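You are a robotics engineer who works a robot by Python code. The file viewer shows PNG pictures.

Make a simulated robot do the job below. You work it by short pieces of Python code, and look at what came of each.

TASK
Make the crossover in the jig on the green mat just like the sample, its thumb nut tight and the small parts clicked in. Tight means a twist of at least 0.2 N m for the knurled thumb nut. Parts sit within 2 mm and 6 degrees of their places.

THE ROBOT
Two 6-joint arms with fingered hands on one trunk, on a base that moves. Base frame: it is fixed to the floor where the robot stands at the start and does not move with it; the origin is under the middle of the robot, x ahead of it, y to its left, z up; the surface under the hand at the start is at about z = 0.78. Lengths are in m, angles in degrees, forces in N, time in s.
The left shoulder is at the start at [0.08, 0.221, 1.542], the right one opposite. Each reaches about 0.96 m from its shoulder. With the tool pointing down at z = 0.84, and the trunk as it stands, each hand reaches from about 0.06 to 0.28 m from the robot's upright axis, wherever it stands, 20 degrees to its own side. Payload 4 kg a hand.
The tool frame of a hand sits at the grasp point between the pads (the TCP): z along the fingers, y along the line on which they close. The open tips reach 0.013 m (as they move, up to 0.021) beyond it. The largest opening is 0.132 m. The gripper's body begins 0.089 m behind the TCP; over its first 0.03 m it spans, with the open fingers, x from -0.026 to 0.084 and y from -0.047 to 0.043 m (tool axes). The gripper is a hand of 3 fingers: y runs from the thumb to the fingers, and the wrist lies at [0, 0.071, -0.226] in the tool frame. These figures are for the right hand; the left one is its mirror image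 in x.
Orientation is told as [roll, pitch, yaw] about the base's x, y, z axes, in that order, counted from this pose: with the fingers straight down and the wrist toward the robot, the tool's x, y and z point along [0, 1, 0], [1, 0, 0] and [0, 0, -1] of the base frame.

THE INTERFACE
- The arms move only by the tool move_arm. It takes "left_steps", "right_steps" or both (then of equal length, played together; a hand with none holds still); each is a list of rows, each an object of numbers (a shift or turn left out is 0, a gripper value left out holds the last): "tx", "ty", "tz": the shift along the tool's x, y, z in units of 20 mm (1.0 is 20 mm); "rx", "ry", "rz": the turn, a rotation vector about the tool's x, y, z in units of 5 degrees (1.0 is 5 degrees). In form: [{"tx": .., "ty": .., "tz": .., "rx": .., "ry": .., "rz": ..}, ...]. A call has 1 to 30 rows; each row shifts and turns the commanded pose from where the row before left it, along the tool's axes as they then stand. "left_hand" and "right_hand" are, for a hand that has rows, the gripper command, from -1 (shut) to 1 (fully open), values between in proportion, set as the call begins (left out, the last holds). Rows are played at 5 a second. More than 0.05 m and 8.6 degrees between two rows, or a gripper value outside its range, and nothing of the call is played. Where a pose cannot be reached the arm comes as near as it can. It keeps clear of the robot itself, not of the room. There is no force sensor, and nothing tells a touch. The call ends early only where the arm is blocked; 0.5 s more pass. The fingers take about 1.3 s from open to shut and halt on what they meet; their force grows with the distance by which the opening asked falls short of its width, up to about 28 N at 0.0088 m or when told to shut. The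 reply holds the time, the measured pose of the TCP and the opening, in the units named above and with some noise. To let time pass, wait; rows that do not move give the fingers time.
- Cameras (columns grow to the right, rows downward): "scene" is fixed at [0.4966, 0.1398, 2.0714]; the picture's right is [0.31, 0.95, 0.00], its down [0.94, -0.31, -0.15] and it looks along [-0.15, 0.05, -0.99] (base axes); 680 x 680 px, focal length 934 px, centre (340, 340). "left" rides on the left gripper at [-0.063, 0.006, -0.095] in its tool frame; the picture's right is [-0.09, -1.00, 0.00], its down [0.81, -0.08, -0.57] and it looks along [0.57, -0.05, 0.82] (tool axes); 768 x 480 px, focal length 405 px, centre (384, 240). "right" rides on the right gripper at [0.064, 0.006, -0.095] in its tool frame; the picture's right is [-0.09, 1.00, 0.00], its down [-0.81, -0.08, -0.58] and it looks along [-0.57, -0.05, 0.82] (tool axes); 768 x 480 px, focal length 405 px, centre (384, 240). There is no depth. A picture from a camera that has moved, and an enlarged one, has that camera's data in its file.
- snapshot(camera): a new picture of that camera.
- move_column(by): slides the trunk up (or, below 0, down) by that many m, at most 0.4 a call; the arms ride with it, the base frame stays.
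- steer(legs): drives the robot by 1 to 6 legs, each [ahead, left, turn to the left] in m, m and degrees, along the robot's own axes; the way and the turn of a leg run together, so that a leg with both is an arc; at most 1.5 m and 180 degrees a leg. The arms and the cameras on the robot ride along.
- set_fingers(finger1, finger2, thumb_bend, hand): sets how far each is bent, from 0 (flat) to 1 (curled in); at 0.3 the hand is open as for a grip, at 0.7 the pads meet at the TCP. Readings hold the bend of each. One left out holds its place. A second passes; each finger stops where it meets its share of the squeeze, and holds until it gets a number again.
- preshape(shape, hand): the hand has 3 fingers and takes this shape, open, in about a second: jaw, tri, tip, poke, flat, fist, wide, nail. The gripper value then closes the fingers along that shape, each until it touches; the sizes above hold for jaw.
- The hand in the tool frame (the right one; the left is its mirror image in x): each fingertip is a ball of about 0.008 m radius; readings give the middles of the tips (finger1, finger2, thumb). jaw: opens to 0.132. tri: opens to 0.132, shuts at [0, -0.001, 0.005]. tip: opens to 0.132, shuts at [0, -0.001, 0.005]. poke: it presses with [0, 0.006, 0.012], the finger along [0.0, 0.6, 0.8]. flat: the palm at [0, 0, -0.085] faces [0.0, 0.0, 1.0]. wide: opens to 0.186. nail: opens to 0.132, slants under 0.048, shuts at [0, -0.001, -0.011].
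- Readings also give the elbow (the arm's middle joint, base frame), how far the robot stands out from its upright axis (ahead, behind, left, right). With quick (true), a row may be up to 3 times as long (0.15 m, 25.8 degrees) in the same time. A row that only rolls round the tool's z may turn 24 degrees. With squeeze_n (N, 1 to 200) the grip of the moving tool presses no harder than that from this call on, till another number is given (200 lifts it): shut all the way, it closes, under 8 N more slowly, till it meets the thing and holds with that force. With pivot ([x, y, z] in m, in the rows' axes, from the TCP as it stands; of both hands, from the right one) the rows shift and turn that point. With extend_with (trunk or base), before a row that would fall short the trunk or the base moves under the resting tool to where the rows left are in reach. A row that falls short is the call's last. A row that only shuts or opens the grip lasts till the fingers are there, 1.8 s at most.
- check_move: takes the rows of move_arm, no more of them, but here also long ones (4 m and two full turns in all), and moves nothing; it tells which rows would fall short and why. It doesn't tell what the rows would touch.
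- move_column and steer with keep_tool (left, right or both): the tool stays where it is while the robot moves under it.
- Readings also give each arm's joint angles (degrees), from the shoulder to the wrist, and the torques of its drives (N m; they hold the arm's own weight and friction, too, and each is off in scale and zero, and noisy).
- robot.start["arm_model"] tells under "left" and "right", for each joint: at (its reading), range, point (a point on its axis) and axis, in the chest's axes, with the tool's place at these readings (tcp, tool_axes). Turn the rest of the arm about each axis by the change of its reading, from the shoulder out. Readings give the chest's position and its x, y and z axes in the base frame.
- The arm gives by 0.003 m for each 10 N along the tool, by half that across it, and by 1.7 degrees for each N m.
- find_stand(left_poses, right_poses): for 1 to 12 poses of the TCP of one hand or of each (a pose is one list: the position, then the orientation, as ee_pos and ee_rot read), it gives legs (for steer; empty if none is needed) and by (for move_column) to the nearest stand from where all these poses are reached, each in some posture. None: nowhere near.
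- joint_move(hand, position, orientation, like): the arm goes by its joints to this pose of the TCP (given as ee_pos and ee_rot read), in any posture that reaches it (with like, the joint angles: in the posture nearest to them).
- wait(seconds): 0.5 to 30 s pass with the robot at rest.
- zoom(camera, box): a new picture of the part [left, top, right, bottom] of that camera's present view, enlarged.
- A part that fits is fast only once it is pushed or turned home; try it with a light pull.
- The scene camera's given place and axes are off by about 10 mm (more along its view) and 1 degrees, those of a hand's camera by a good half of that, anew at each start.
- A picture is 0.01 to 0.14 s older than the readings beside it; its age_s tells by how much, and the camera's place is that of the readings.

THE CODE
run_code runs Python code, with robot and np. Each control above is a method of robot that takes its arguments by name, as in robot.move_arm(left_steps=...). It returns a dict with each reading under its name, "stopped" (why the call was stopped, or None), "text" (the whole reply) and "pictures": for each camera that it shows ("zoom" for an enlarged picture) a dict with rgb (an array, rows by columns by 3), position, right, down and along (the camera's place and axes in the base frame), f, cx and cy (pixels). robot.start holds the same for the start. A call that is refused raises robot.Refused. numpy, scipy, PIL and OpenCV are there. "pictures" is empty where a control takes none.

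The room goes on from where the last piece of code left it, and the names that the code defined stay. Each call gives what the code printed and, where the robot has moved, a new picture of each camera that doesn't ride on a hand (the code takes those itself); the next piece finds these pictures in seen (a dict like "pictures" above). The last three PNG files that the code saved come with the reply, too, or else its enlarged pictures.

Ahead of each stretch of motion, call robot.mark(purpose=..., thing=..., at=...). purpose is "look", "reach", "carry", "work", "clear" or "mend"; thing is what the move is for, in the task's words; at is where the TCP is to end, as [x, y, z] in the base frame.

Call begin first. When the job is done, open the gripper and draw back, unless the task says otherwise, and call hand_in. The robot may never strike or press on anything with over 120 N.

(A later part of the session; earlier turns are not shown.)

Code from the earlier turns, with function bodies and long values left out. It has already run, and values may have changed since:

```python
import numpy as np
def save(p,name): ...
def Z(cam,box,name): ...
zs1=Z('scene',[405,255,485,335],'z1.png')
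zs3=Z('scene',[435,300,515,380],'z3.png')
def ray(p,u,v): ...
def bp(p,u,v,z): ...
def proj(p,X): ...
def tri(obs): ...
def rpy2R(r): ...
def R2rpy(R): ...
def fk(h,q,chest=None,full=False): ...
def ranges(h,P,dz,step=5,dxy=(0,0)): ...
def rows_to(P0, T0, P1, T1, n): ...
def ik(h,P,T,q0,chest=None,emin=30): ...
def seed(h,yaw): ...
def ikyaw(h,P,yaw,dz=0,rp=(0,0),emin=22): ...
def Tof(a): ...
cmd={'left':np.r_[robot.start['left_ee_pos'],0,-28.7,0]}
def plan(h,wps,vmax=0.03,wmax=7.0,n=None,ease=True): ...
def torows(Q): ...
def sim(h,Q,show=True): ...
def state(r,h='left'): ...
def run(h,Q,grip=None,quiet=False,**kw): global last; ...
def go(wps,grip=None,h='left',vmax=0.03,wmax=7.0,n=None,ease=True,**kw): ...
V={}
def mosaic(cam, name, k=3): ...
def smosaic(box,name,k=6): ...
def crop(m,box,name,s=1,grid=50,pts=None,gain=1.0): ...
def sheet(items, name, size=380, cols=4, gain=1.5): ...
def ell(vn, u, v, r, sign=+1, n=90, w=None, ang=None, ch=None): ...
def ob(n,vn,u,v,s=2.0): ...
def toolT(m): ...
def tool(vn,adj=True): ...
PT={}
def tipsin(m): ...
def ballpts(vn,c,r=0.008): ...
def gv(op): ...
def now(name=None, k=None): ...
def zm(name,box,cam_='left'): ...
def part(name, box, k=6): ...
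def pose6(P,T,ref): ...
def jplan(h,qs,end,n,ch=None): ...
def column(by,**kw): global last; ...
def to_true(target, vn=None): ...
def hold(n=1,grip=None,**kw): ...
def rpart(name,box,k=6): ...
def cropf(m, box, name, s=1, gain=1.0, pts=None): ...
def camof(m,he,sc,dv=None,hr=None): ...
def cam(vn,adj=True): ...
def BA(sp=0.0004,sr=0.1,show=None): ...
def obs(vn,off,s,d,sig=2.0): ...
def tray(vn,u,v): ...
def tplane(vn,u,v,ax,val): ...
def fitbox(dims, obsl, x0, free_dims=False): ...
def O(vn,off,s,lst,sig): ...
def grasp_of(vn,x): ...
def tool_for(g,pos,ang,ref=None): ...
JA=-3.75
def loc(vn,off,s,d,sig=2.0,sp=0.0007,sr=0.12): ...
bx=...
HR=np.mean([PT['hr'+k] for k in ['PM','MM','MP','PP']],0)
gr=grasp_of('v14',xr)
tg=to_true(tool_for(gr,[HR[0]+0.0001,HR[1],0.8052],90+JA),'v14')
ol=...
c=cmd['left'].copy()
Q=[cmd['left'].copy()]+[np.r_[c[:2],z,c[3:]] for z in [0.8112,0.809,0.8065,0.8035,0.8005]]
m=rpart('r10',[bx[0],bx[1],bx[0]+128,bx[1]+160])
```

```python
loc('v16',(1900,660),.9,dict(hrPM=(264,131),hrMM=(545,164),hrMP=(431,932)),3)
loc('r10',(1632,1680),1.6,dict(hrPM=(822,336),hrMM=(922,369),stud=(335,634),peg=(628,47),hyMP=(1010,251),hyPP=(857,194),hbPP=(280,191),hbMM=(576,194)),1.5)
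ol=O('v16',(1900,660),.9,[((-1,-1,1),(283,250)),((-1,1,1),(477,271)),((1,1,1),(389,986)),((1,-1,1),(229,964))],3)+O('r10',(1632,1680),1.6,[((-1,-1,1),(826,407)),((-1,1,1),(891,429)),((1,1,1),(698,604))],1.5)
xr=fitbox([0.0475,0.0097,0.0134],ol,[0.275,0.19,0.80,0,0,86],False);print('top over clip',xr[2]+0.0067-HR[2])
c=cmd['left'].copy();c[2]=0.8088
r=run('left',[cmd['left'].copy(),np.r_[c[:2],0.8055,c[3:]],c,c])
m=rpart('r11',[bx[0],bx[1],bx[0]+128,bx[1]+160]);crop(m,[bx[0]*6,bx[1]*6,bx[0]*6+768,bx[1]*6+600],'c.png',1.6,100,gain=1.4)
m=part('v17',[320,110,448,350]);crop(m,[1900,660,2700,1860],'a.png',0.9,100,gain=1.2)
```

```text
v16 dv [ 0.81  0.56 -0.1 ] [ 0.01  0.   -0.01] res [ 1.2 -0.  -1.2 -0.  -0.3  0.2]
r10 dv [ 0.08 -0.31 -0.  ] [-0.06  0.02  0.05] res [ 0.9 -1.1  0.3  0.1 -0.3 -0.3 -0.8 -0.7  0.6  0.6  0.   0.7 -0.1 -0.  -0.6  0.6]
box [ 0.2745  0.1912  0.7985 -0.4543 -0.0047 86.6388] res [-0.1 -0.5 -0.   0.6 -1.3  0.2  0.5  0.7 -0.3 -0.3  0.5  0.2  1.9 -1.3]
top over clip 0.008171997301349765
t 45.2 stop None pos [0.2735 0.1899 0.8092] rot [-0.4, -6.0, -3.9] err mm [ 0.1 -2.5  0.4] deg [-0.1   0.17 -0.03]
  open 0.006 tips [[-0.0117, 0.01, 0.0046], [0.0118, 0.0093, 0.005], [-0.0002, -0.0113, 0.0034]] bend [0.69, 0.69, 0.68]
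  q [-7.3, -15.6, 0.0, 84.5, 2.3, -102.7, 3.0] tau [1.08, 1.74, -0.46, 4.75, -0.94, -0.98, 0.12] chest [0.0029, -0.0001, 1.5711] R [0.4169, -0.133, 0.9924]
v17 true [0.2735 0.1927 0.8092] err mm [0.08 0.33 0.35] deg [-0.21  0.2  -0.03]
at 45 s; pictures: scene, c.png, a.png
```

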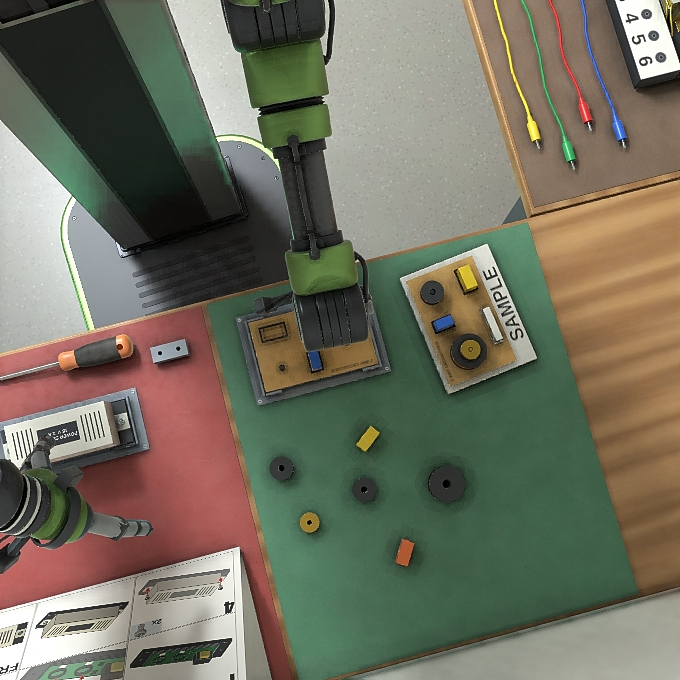

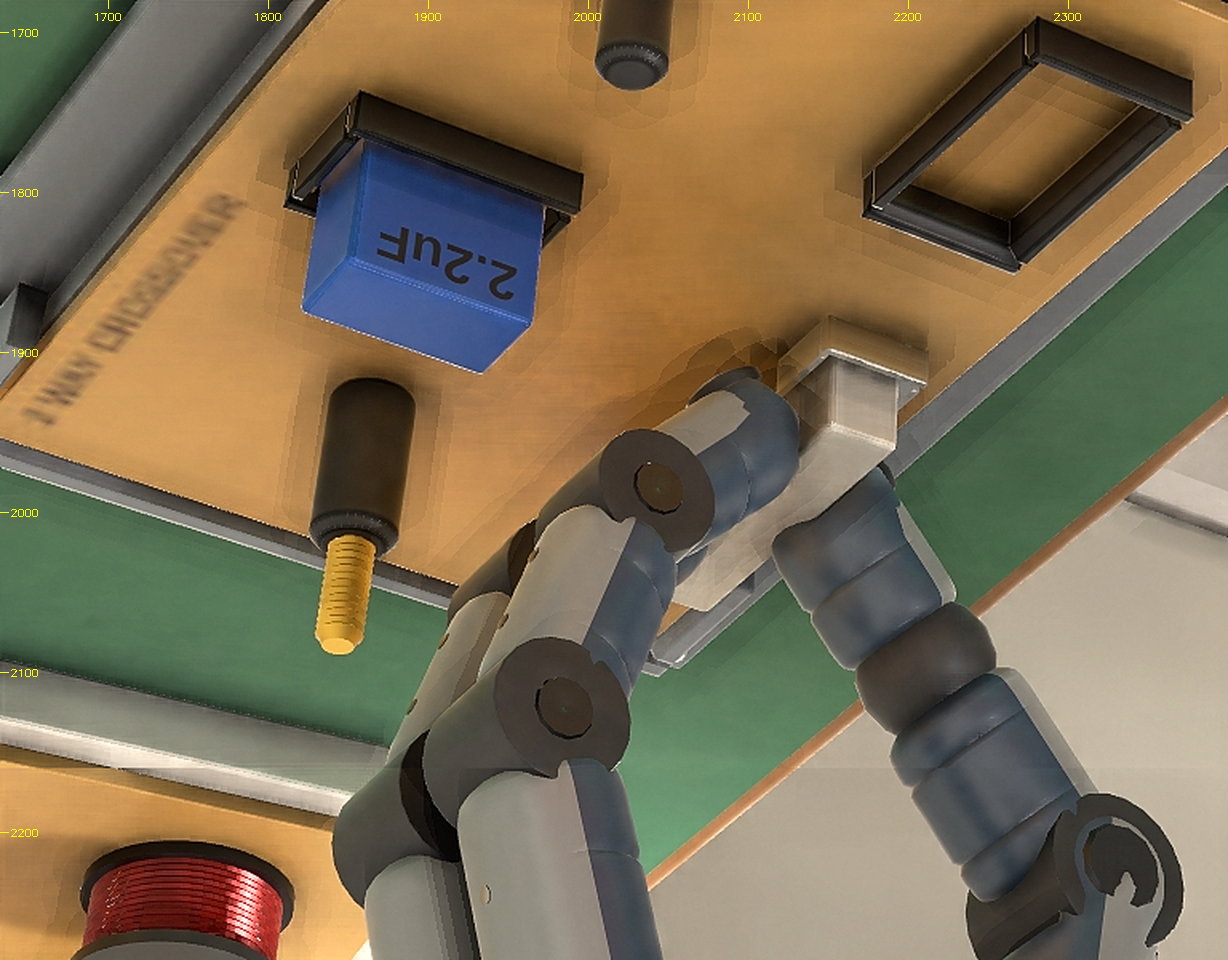

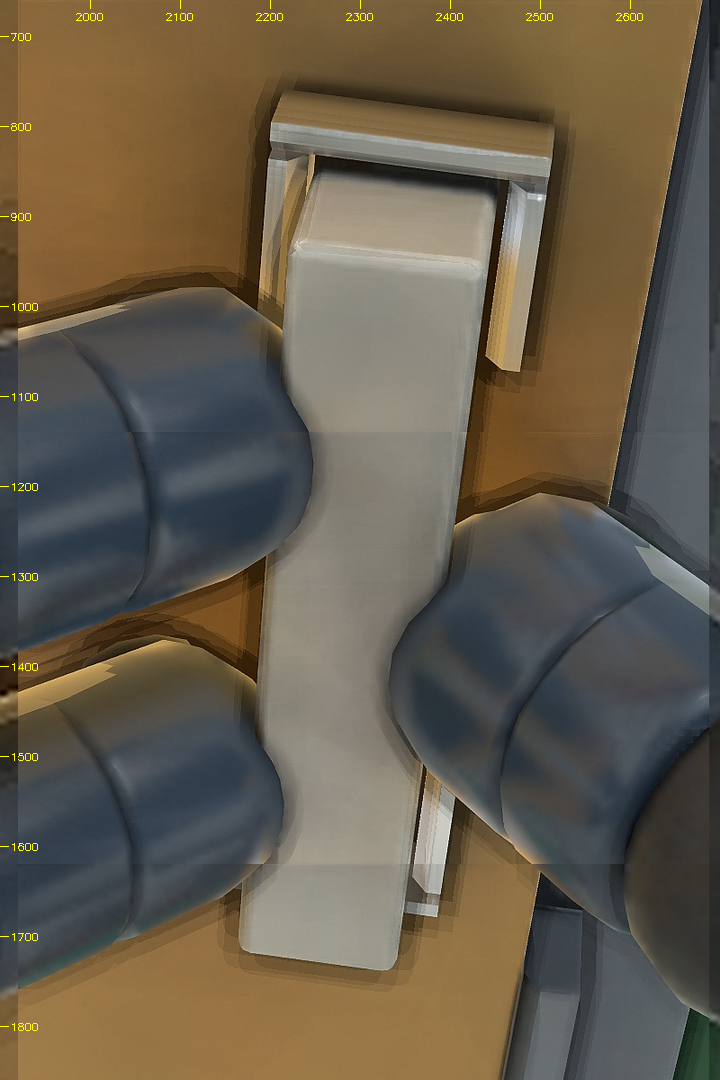

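```python
c=cmd['left'].copy();c[2]=0.8048
r=go([c],n=2,ease=False,quiet=True)
robot.mark(purpose='clear',thing='resistor',at=[0.2735,0.192,0.85])
r=hold(1,gv(0.016))
YC=np.mean([PT['y'+k] for k in 'ABCD'],0);d=PT['yA']-PT['yB']+PT['yD']-PT['yC'];ya=np.degrees(np.arctan2(d[1],d[0]))-90;print(YC,ya)
c=cmd['left'].copy()
Q=plan('left',[[c[0]-0.002,c[1],0.83,c[3],-6.2,0],[0.285,0.192,0.855,-1,-7,0],[0.33,0.193,0.86,8,-8,0],[0.44,0.196,0.852,ya-3,-6,0],[YC[0],YC[1],0.832,ya,-4.2,0]],vmax=0.024)
o=sim('left',Q);t=robot.check_move(left_steps=torows(Q))['text'];print(t)
if 'every row' in t:
    k=3;run('left',Q[:k+1],quiet=True)
    robot.mark(purpose='reach',thing='yellow capacitor',at=[YC[0],YC[1],0.803])
    r=run('left',Q[k:],grip=gv(0.032))
    m=part('v18',[256,60,512,380]);crop(m,[1536,400,3072,2160],'a.png',0.7,100,gain=1.2,pts=[proj(cam('v18'),PT['y'+k]) for k in ['A','B','C','D','A0','B0']])
    s5=smosaic([230,275,456,501],'s6');crop(s5,[30,50,1000,800],'b.png',1.2,100,gain=1.2,pts=[proj(cam('s6'),PT[k]) for k in PT if k[0]=='h' or k in('peg','stud')])
```

```text
t 47.0 stop None pos [0.2733 0.1929 0.8082] rot [-0.3, -6.1, -3.9] err mm [-0.1  0.5  3.4] deg [-0.01  0.06 -0.02]
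  open 0.0144 tips [[-0.012, 0.0147, 0.0048], [0.0115, 0.0159, 0.005], [0.0002, -0.0136, 0.0025]] bend [0.66, 0.66, 0.66]
  q [-7.2, -15.4, 0.0, 83.9, 2.1, -102.3, 3.0] tau [0.45, 1.45, -0.32, 2.85, -0.22, -0.59, -0.18] chest [0.0015, -0.0007, 1.5715] R [0.4166, -0.1328, 0.9924]
[0.458  0.1964 0.8039] 33.5251850239424
n 11 qmin [  -7.  -17.   58.    2. -110.    3.    0.] qmax [   0.9   12.2   93.6   18.8 -100.9   31.3    0. ] maxstep 7.4
every row is in reach
left fingertips at the last pose, as now bent (base frame): [[0.477, 0.195, 0.829], [0.464, 0.215, 0.829], [0.446, 0.189, 0.829]]
t 50.4 stop None pos [0.4581 0.1968 0.8325] rot [0.2, -4.0, 33.7] err mm [0.1 0.4 0.5] deg [0.06 0.28 0.19]
  open 0.0315 tips [[-0.0118, 0.0237, 0.0048], [0.0117, 0.0247, 0.005], [-0.0005, -0.0243, 0.0033]] bend [0.6, 0.6, 0.6]
  q [0.8, 11.4, 0.0, 59.4, 18.9, -101.5, 31.7] tau [0.97, 11.28, -0.34, 4.8, 0.23, -0.56, -0.17] chest [0.0019, -0.0006, 1.5718] R [0.4166, -0.1327, 0.9925]
v18 true [0.4584 0.1981 0.8326] err mm [0.35 1.65 0.62] deg [0.03 0.26 0.37]
at 50 s; pictures: scene, a.png, b.png
```

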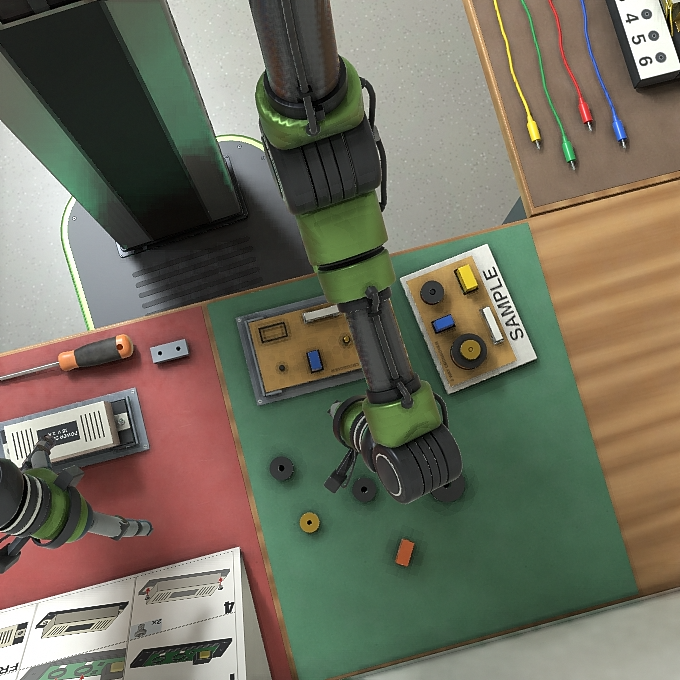

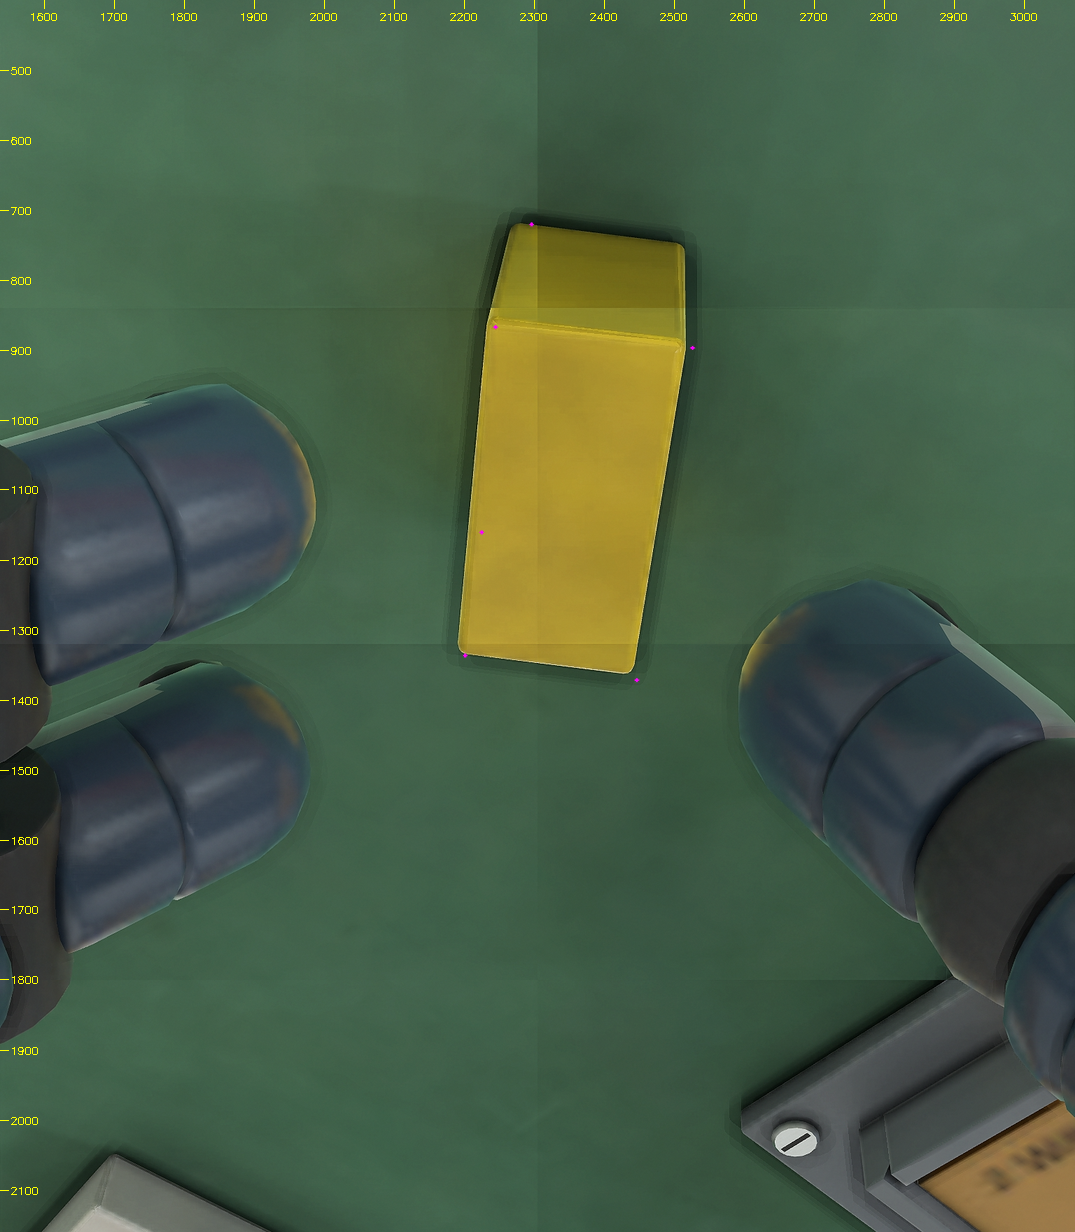

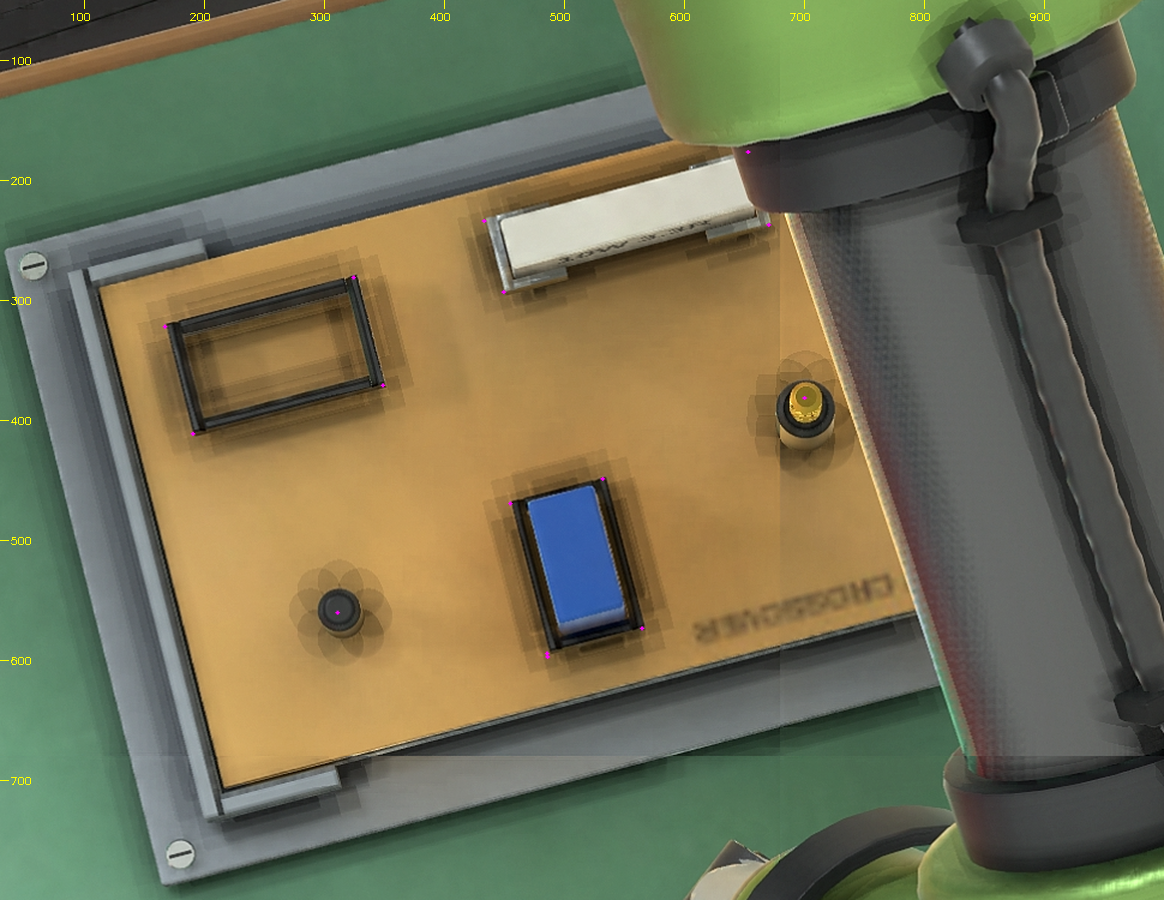

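```python
tg=np.array([YC[0]+0.0002,YC[1]-0.0006,0.802,ya-0.2,-4.4,0])
r=go([tg],vmax=0.01,quiet=True)
p=dict(robot.snapshot(camera='left')['pictures']['left'],cam='left');V['tmp']=p
cpx=proj(cam('tmp',False),YC).astype(int);col=p['rgb'][cpx[1]-4:cpx[1]+4,cpx[0]-4:cpx[0]+4].mean((0,1));print(col)
if col[0]>col[2]+40 and col[0]>col[1]:
    r=hold(1,-1,squeeze_n=20)
    m=part('v19',[320,120,448,360]);crop(m,[1536,600,3072,2160],'b.png',0.6,100,gain=1.2,pts=[proj(cam('v19'),PT['y'+k]) for k in 'ABCD'])
    if 0.009<r['left_opening']<0.017:
        HY=np.mean([PT['hy'+k] for k in ['PM','MM','MP','PP']],0);print(HY)
        robot.mark(purpose='carry',thing='yellow capacitor',at=[HY[0],HY[1],0.814])
        c=cmd['left'].copy()
        Q=plan('left',[[c[0]-0.003,c[1]-0.002,0.828,c[3],-4.4,0],[0.41,0.16,0.856,22,-6,0],[0.31,0.122,0.856,1,-7,0],[HY[0]+0.001,HY[1],0.842,JA,-5,0],[HY[0],HY[1],0.823,JA,-4.4,0]],vmax=0.024)
        o=sim('left',Q);t=robot.check_move(left_steps=torows(Q))['text'];print(t)
        if 'every row' in t:
            r=run('left',Q)
            m=mosaic('left','v20',6);now();crop(m,[1700,500,2900,1900],'a.png',0.9,100,gain=1.4,pts=[proj(cam('v20'),PT['hy'+k]) for k in ['PM','MM','MP','PP']])
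            bx=[300,240];m=rpart('r12',[bx[0],bx[1],bx[0]+128,bx[1]+160]);crop(m,[bx[0]*6,bx[1]*6,bx[0]*6+768,bx[1]*6+700],'c.png',1.6,100,gain=1.4);print(np.array(bx)*6)
```

```text
[118.3438 100.7031  36.6094]
t 53.5 stop None pos [0.4593 0.1957 0.8028] rot [0.3, -4.0, 33.3] err mm [ 1.1 -0.1  0.8] deg [ 0.03  0.5  -0.  ]
  open 0.0131 tips [[-0.0118, 0.014, 0.0054], [0.0127, 0.0141, 0.0045], [0.0001, -0.0134, 0.0029]] bend [0.66, 0.66, 0.66]
  q [0.6, 14.9, 0.0, 48.9, 18.5, -94.9, 29.2] tau [0.78, 12.66, -0.1, 4.34, 0.1, -0.74, -0.18] chest [0.0021, -0.0006, 1.5718] R [0.4169, -0.1326, 0.9923]
v19 true [0.4588 0.1973 0.8012] err mm [ 0.57  1.46 -0.84] deg [-0.04  0.44  0.  ]
[0.2778 0.1186 0.7974]
n 12 qmin [ -23.  -13.   47.   11. -109.   18.    0.] qmax [  0.7  15.5  89.5  18.8 -93.9  31.5   0. ] maxstep 7.4
every row is in reach
left fingertips at the last pose, as now bent (base frame): [[0.291, 0.105, 0.82], [0.293, 0.129, 0.82], [0.265, 0.119, 0.82]]
t 56.5 stop None pos [0.2775 0.1172 0.8229] rot [0.1, -4.0, -4.0] err mm [-0.3 -1.4 -0.1] deg [ 0.13  0.39 -0.24]
  open 0.013 tips [[-0.0118, 0.014, 0.0054], [0.0127, 0.0141, 0.0045], [0.0001, -0.0134, 0.0029]] bend [0.67, 0.67, 0.66]
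  q [-23.2, -12.1, 0.0, 84.0, 11.5, -105.9, 19.1] tau [0.58, 4.24, -0.35, 4.36, 0.15, -0.63, -0.23] chest [0.0014, -0.0009, 1.5718] R [0.4172, -0.1329, 0.9922]
true [0.2769 0.1185 0.8244] err mm [-0.9  -0.14  1.38] deg [ 0.07  0.31 -0.08]
[1800 1440]
at 56 s; pictures: scene, b.png, a.png, c.png
```

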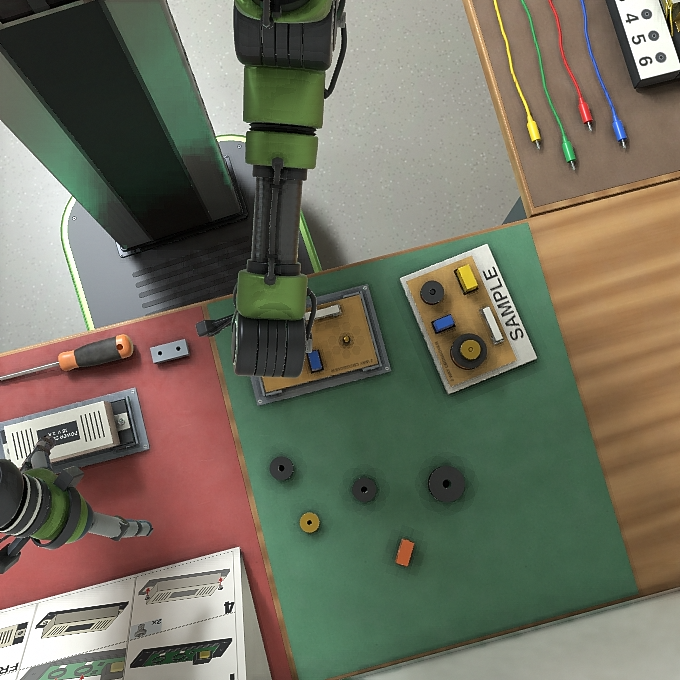

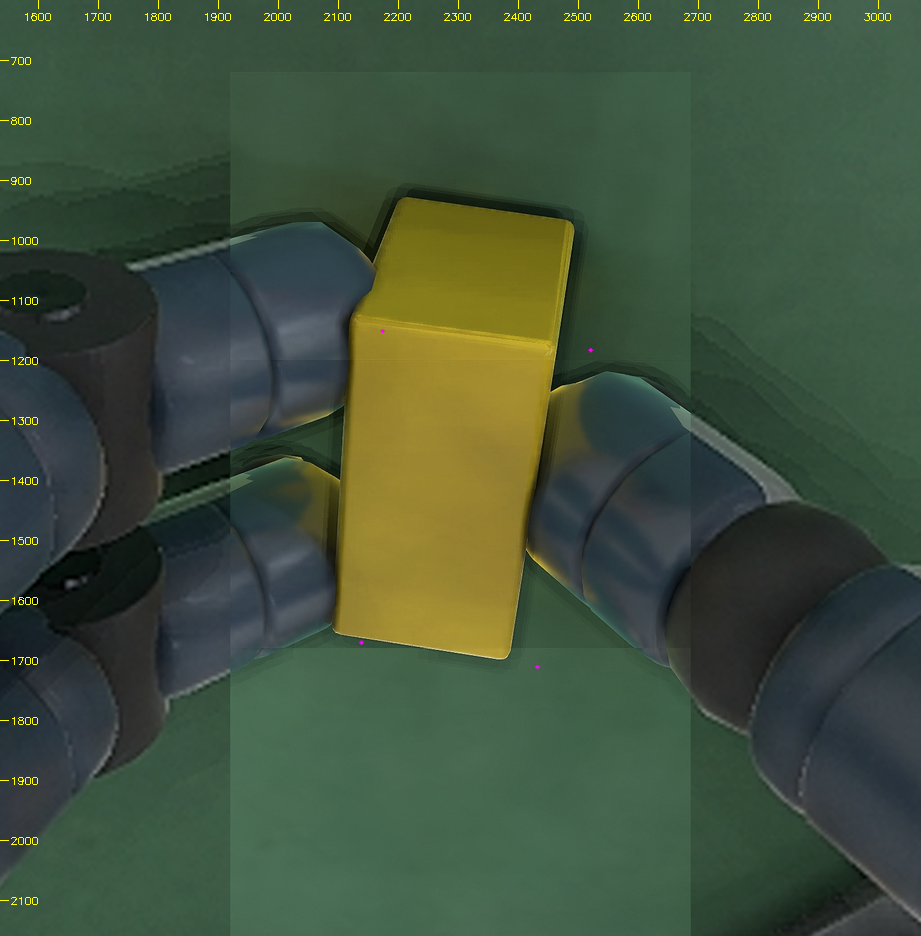

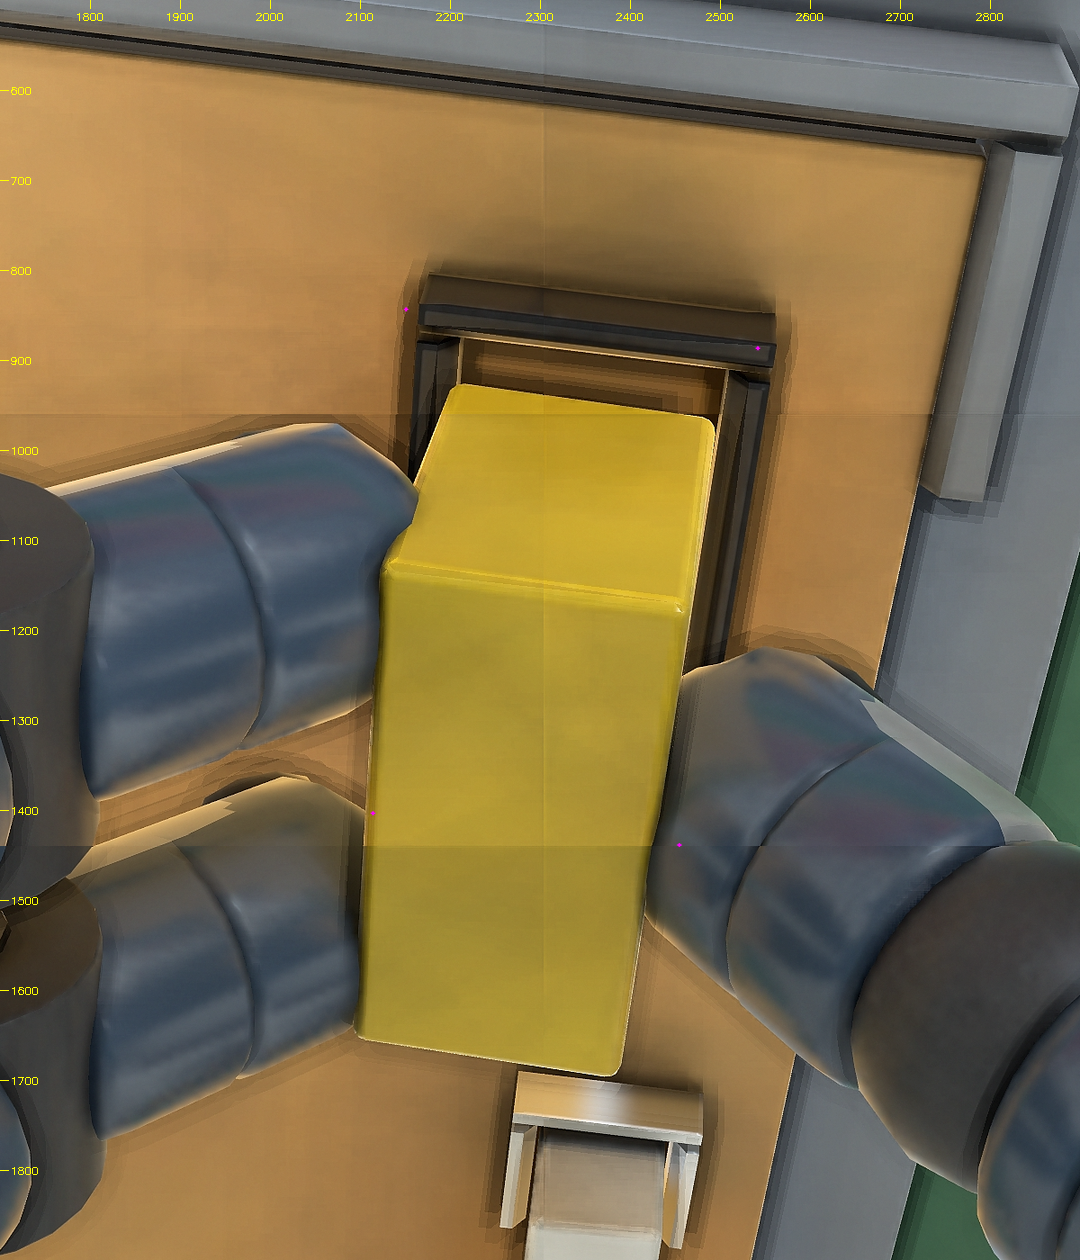

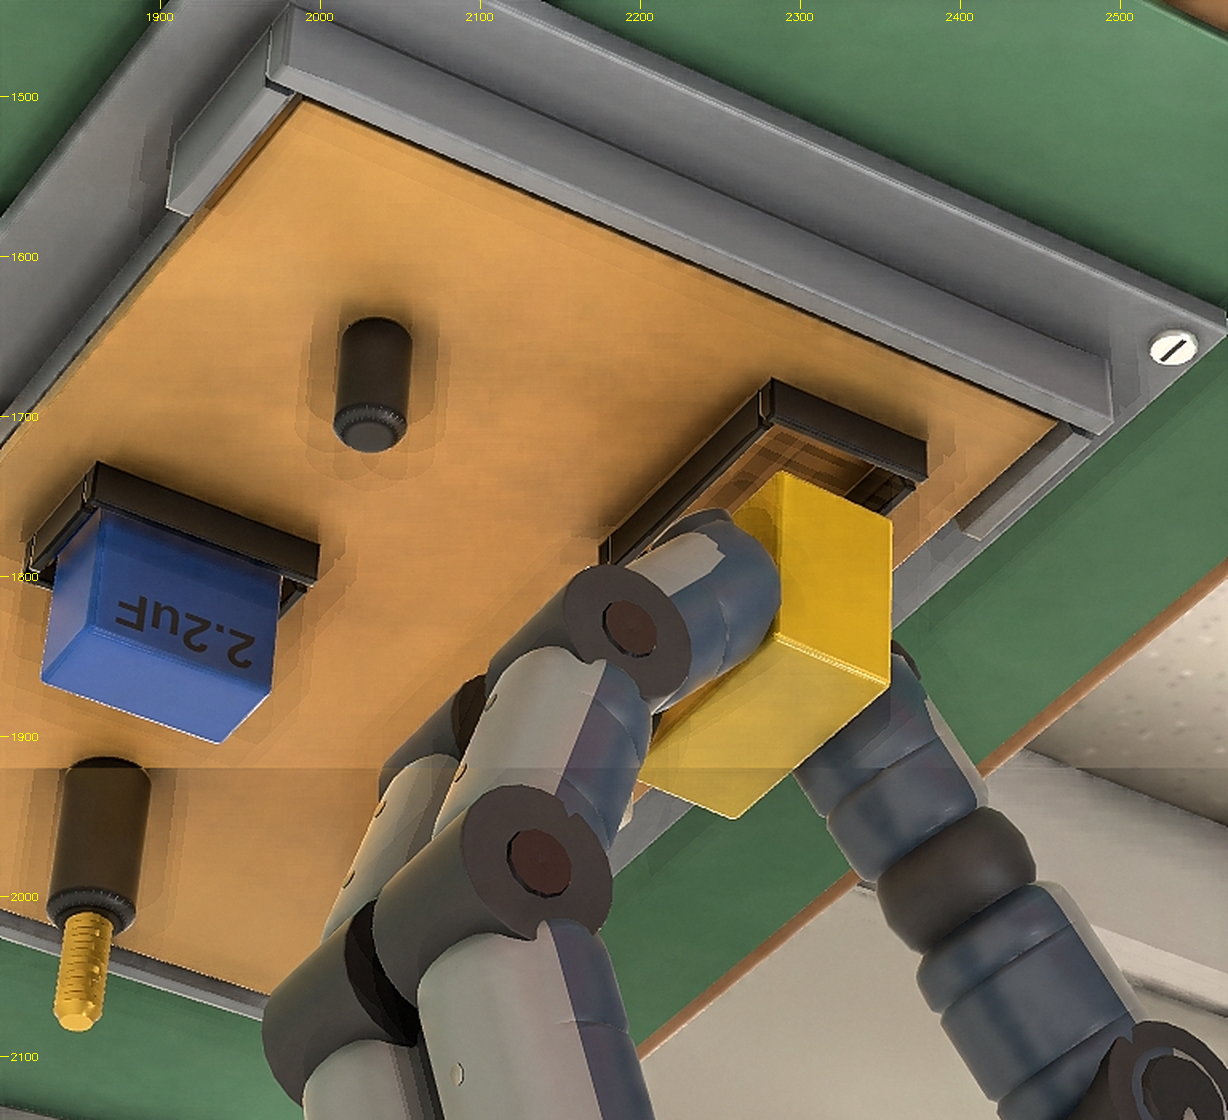

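```python
loc('v20',(1700,500),.9,dict(hyPM=(420,304),hyMM=(776,344),hrPM=(514,1114),hrMM=(702,1135)),3)
loc('r12',(1800,1440),1.6,dict(hyPM=(771,421),hyMM=(927,480),stud=(77,1022),peg=(370,436),hbPP=(23,580),hbMM=(318,583)),1.5)
ol=O('v20',(1700,500),.9,[((-1,-1,-1),(455,382)),((-1,1,-1),(716,419)),((-1,-1,1),(383,566)),((-1,1,1),(688,604)),((1,1,1),(620,1078)),((1,-1,1),(353,1037))],3)+O('r12',(1800,1440),1.6,[((-1,-1,-1),(781,470)),((-1,1,-1),(893,515)),((-1,-1,1),(777,638)),((-1,1,1),(890,685)),((1,1,1),(735,821))],1.5)
xy=fitbox([0.0317,0.0157,0.0237],ol,[0.278,0.119,0.815,0,0,86],True);print(HY,tool('v20')[0],cmd['left'])
print(bp(cam('v20'),1700+460/.9,500+337/.9,0.7955),bp(cam('v20'),1700+727/.9,500+368/.9,0.7955))
gy=grasp_of('v20',xy);print(to_true(tool_for(gy,[HY[0],HY[1],0.8105],90+JA),'v20'))
for nm,a,c_ in [('ytop1',(708,972),(525,292)),('ytop2',(614,976),(617,257)),('rim1',(744,851),(502,337)),('rim2',(608,855),(627,288))]:
    V['zs1']=dict(zs1,cam='scene');print(nm,tri([(cam('v1'),1900+a[0],1650+a[1]),(cam('zs1'),*c_)]))
```

```text
v20 dv [ 0.91  0.61 -0.75] [-0.03 -0.01  0.05] res [-0.1  0.4 -0.6  0.2  0.9 -0.5 -0.4 -0.3]
r12 dv [ 0.25 -0.71  0.15] [-0.05 -0.01 -0.02] res [ 1.1 -0.9  1.1  0.7 -0.2  0.1 -0.7 -0.6 -0.6  0.  -0.6  0.5]
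box [ 0.2785  0.1186  0.8137  2.6607 -0.0946 86.403  -0.0001 -0.0001  0.    ] res [-0.1 -0.2 -0.6 -0.6  0.5 -1.1  0.5  0.9 -0.8 -0.2  1.   0.4 -0.5 -0.9  0.1  1.5 -1.6 -0.8  0.5  0.7  0.2  0.4 -0.5 -0.3  0.1]
[0.2778 0.1186 0.7974] [0.2778 0.1191 0.8236] [ 0.2778  0.1186  0.823  -3.75   -4.4     0.    ]
[0.2851 0.1021 0.7955] [0.2685 0.1031 0.7955]
[ 0.2766  0.1186  0.8197 -3.897  -7.061  -0.0863]
ytop1 (array([0.3082, 0.3899, 0.8174]), [array([3. , 0.2]), array([ 2.7, -0.1])])
ytop2 (array([0.3074, 0.4054, 0.8177]), [array([-0.2, -0. ]), array([-0.2, -0. ])])
rim1 (array([0.3112, 0.3867, 0.7996]), [array([-1.2, -0.1]), array([-1.1,  0. ])])
rim2 (array([0.31  , 0.4091, 0.7993]), [array([0., 0.]), array([0., 0.])])
at 56 s; pictures: none, as the robot has not moved
```

```python
robot.mark(purpose='work',thing='yellow capacitor',at=[0.277,0.119,0.813])
c=to_true(tool_for(gy,[HY[0],HY[1],0.8105],90+JA),'v20')
Q=[cmd['left'].copy(),(cmd['left']+c)/2+[0,0,0.0008,0,0,0]]+[np.r_[c[:2],z,c[3:]] for z in [0.8205,0.8185,0.816,0.813,0.810,0.8068]]
r=run('left',Q)
m=part('v21',[320,110,448,350]);crop(m,[1900,660,2700,1860],'a.png',0.9,100,gain=1.4,pts=[proj(cam('v21'),PT['hy'+k]) for k in ['PM','MM','MP','PP']])
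m=rpart('r13',[bx[0],bx[1],bx[0]+128,bx[1]+160]);crop(m,[bx[0]*6,bx[1]*6,bx[0]*6+768,bx[1]*6+700],'c.png',1.6,100,gain=1.4)
```

```text
t 58.2 stop None pos [0.2779 0.1172 0.8124] rot [0.0, -7.0, -3.9] err mm [ 1.3 -1.4  5.6] deg [0.09 0.06 0.01]
  open 0.0133 tips [[-0.0117, 0.0131, 0.005], [0.012, 0.0127, 0.0052], [0.0001, -0.0134, 0.0029]] bend [0.67, 0.67, 0.66]
  q [-23.9, -12.9, 0.0, 82.9, 11.0, -101.1, 19.1] tau [0.77, 2.42, -0.11, 1.25, -0.07, 0.8, -0.41] chest [0.0006, 0.0003, 1.5726] R [0.4168, -0.1322, 0.9908]
v21 true [0.2762 0.1181 0.8128] err mm [-0.39 -0.57  5.99] deg [0.08 0.04 0.08]
at 58 s; pictures: scene, a.png, c.png
```

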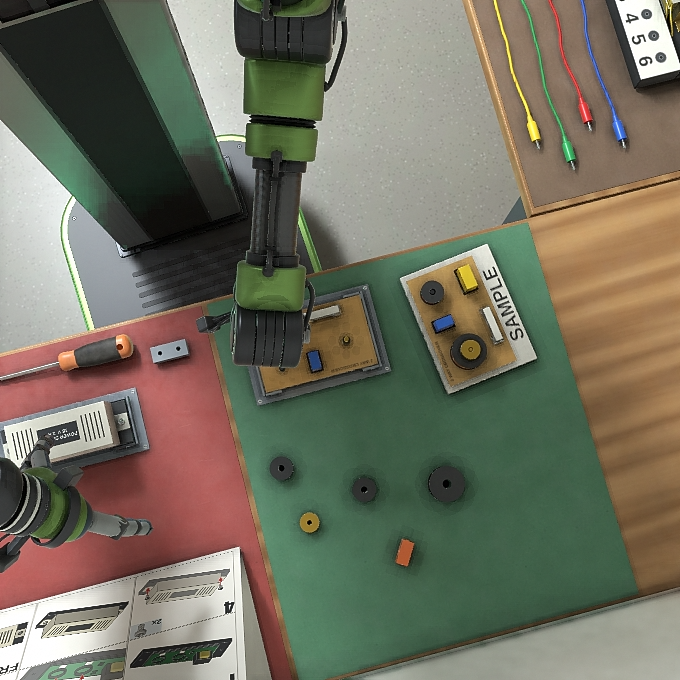

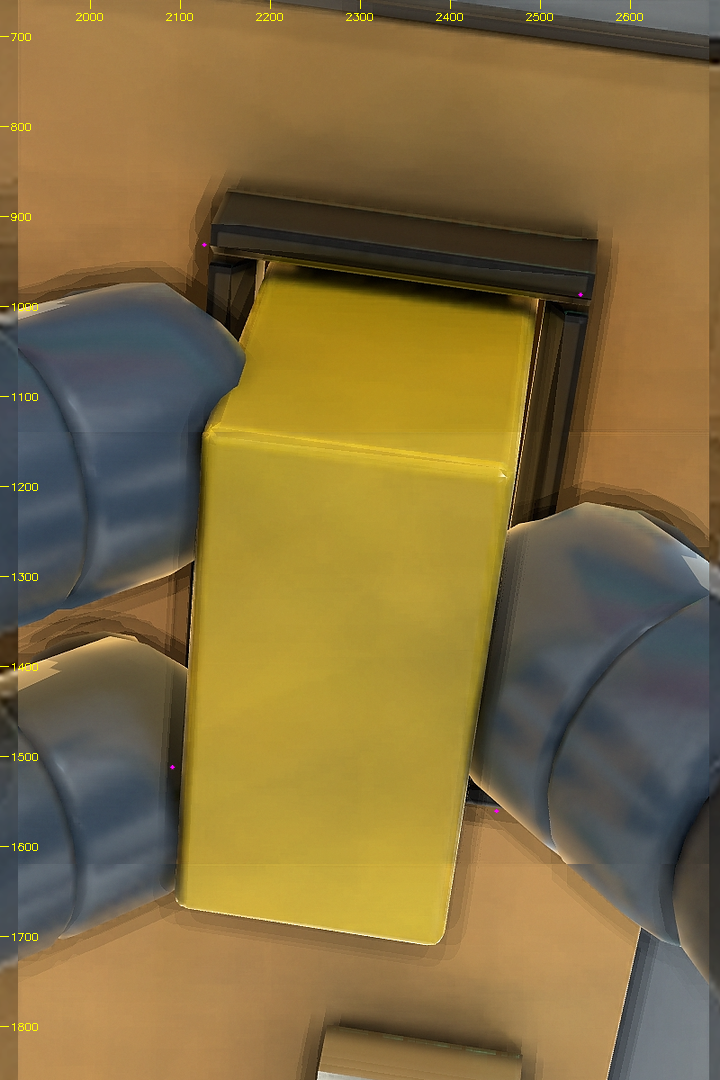

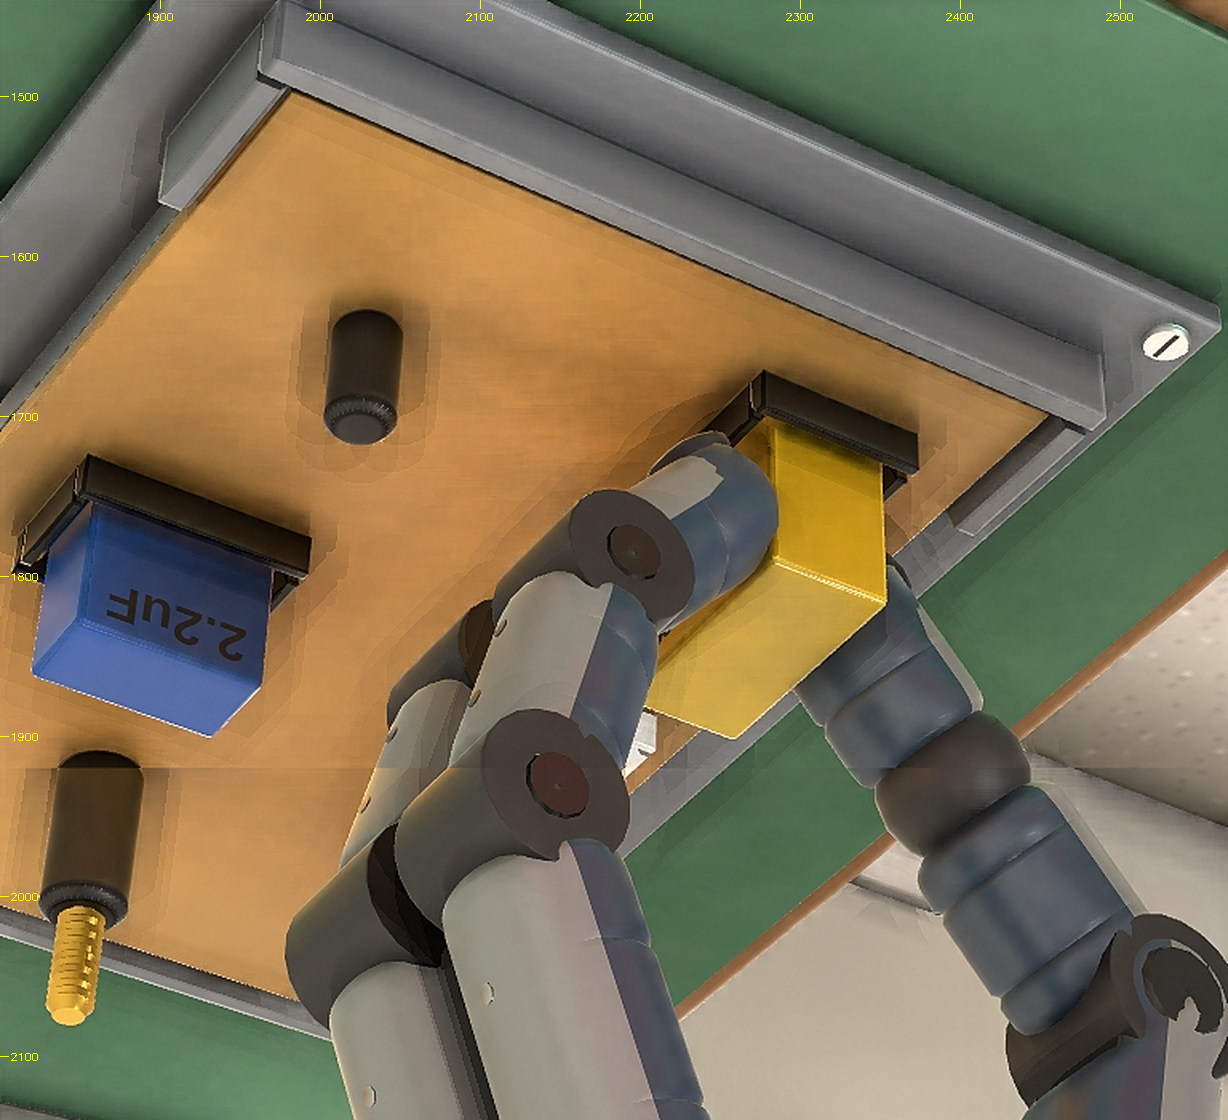

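```python
loc('v21',(1900,660),.9,dict(hyPM=(211,226),hyMM=(596,273)),3)
loc('r13',(1800,1440),1.6,dict(hyPM=(762,413),hyMM=(918,472),stud=(69,1016),peg=(360,428),hbPP=(13,573),hbMM=(309,576)),1.5)
ol=O('v21',(1900,660),.9,[((-1,-1,1),(203,433)),((-1,1,1),(510,472)),((1,1,1),(443,947)),((1,-1,1),(175,906))],3)+O('r13',(1800,1440),1.6,[((-1,-1,1),(773,560)),((-1,1,1),(887,604)),((1,1,1),(735,741))],1.5)
xy=fitbox([0.0316,0.0156,0.0237],ol,[0.278,0.119,0.805,0,0,86],False);print('top over rim',xy[2]+0.01185-HY[2])
c=cmd['left'].copy();c[2]=0.8148
r=run('left',[cmd['left'].copy(),np.r_[c[:2],0.812,c[3:]],c,c])
m=rpart('r14',[bx[0],bx[1],bx[0]+128,bx[1]+160]);crop(m,[bx[0]*6,bx[1]*6,bx[0]*6+768,bx[1]*6+700],'c.png',1.6,100,gain=1.4)
m=part('v22',[320,110,448,350]);crop(m,[1900,660,2700,1860],'a.png',0.9,100,gain=1.4)
```

```text
v21 dv [ 0.57  1.26 -0.05] [ 0.01  0.01 -0.02] res [ 1.1 -0.4 -1.2  0.7]
r13 dv [-0.71 -0.76  0.32] [-0.05  0.15  0.12] res [ 1.  -0.8  1.   0.8 -0.5 -0.2 -0.2 -0.4 -0.2  0.1 -0.6  0.5]
box [ 0.278   0.1192  0.8035 -0.7566 -0.2569 86.6146] res [ 0.4 -0.7  0.1 -0.1 -0.9 -0.8  1.   0.6 -1.   0.6 -0.2  0.5 -0.3  0.6]
top over rim 0.01794761683261692
t 58.9 stop None pos [0.2769 0.1177 0.8154] rot [-0.1, -6.9, -3.9] err mm [ 0.3 -0.9  0.6] deg [-0.    0.16 -0.  ]
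  open 0.013 tips [[-0.0117, 0.0131, 0.005], [0.012, 0.0127, 0.0052], [-0.0004, -0.0139, 0.0031]] bend [0.67, 0.67, 0.66]
  q [-23.8, -13.3, 0.0, 83.9, 11.0, -101.8, 19.2] tau [0.94, 2.85, -0.39, 5.19, 0.03, -0.75, -0.23] chest [0.0018, 0.0004, 1.5699] R [0.4173, -0.1328, 0.9906]
v22 true [0.2767 0.119  0.8167] err mm [0.1  0.37 1.9 ] deg [-0.07  0.18  0.06]
at 59 s; pictures: scene, c.png, a.png
```

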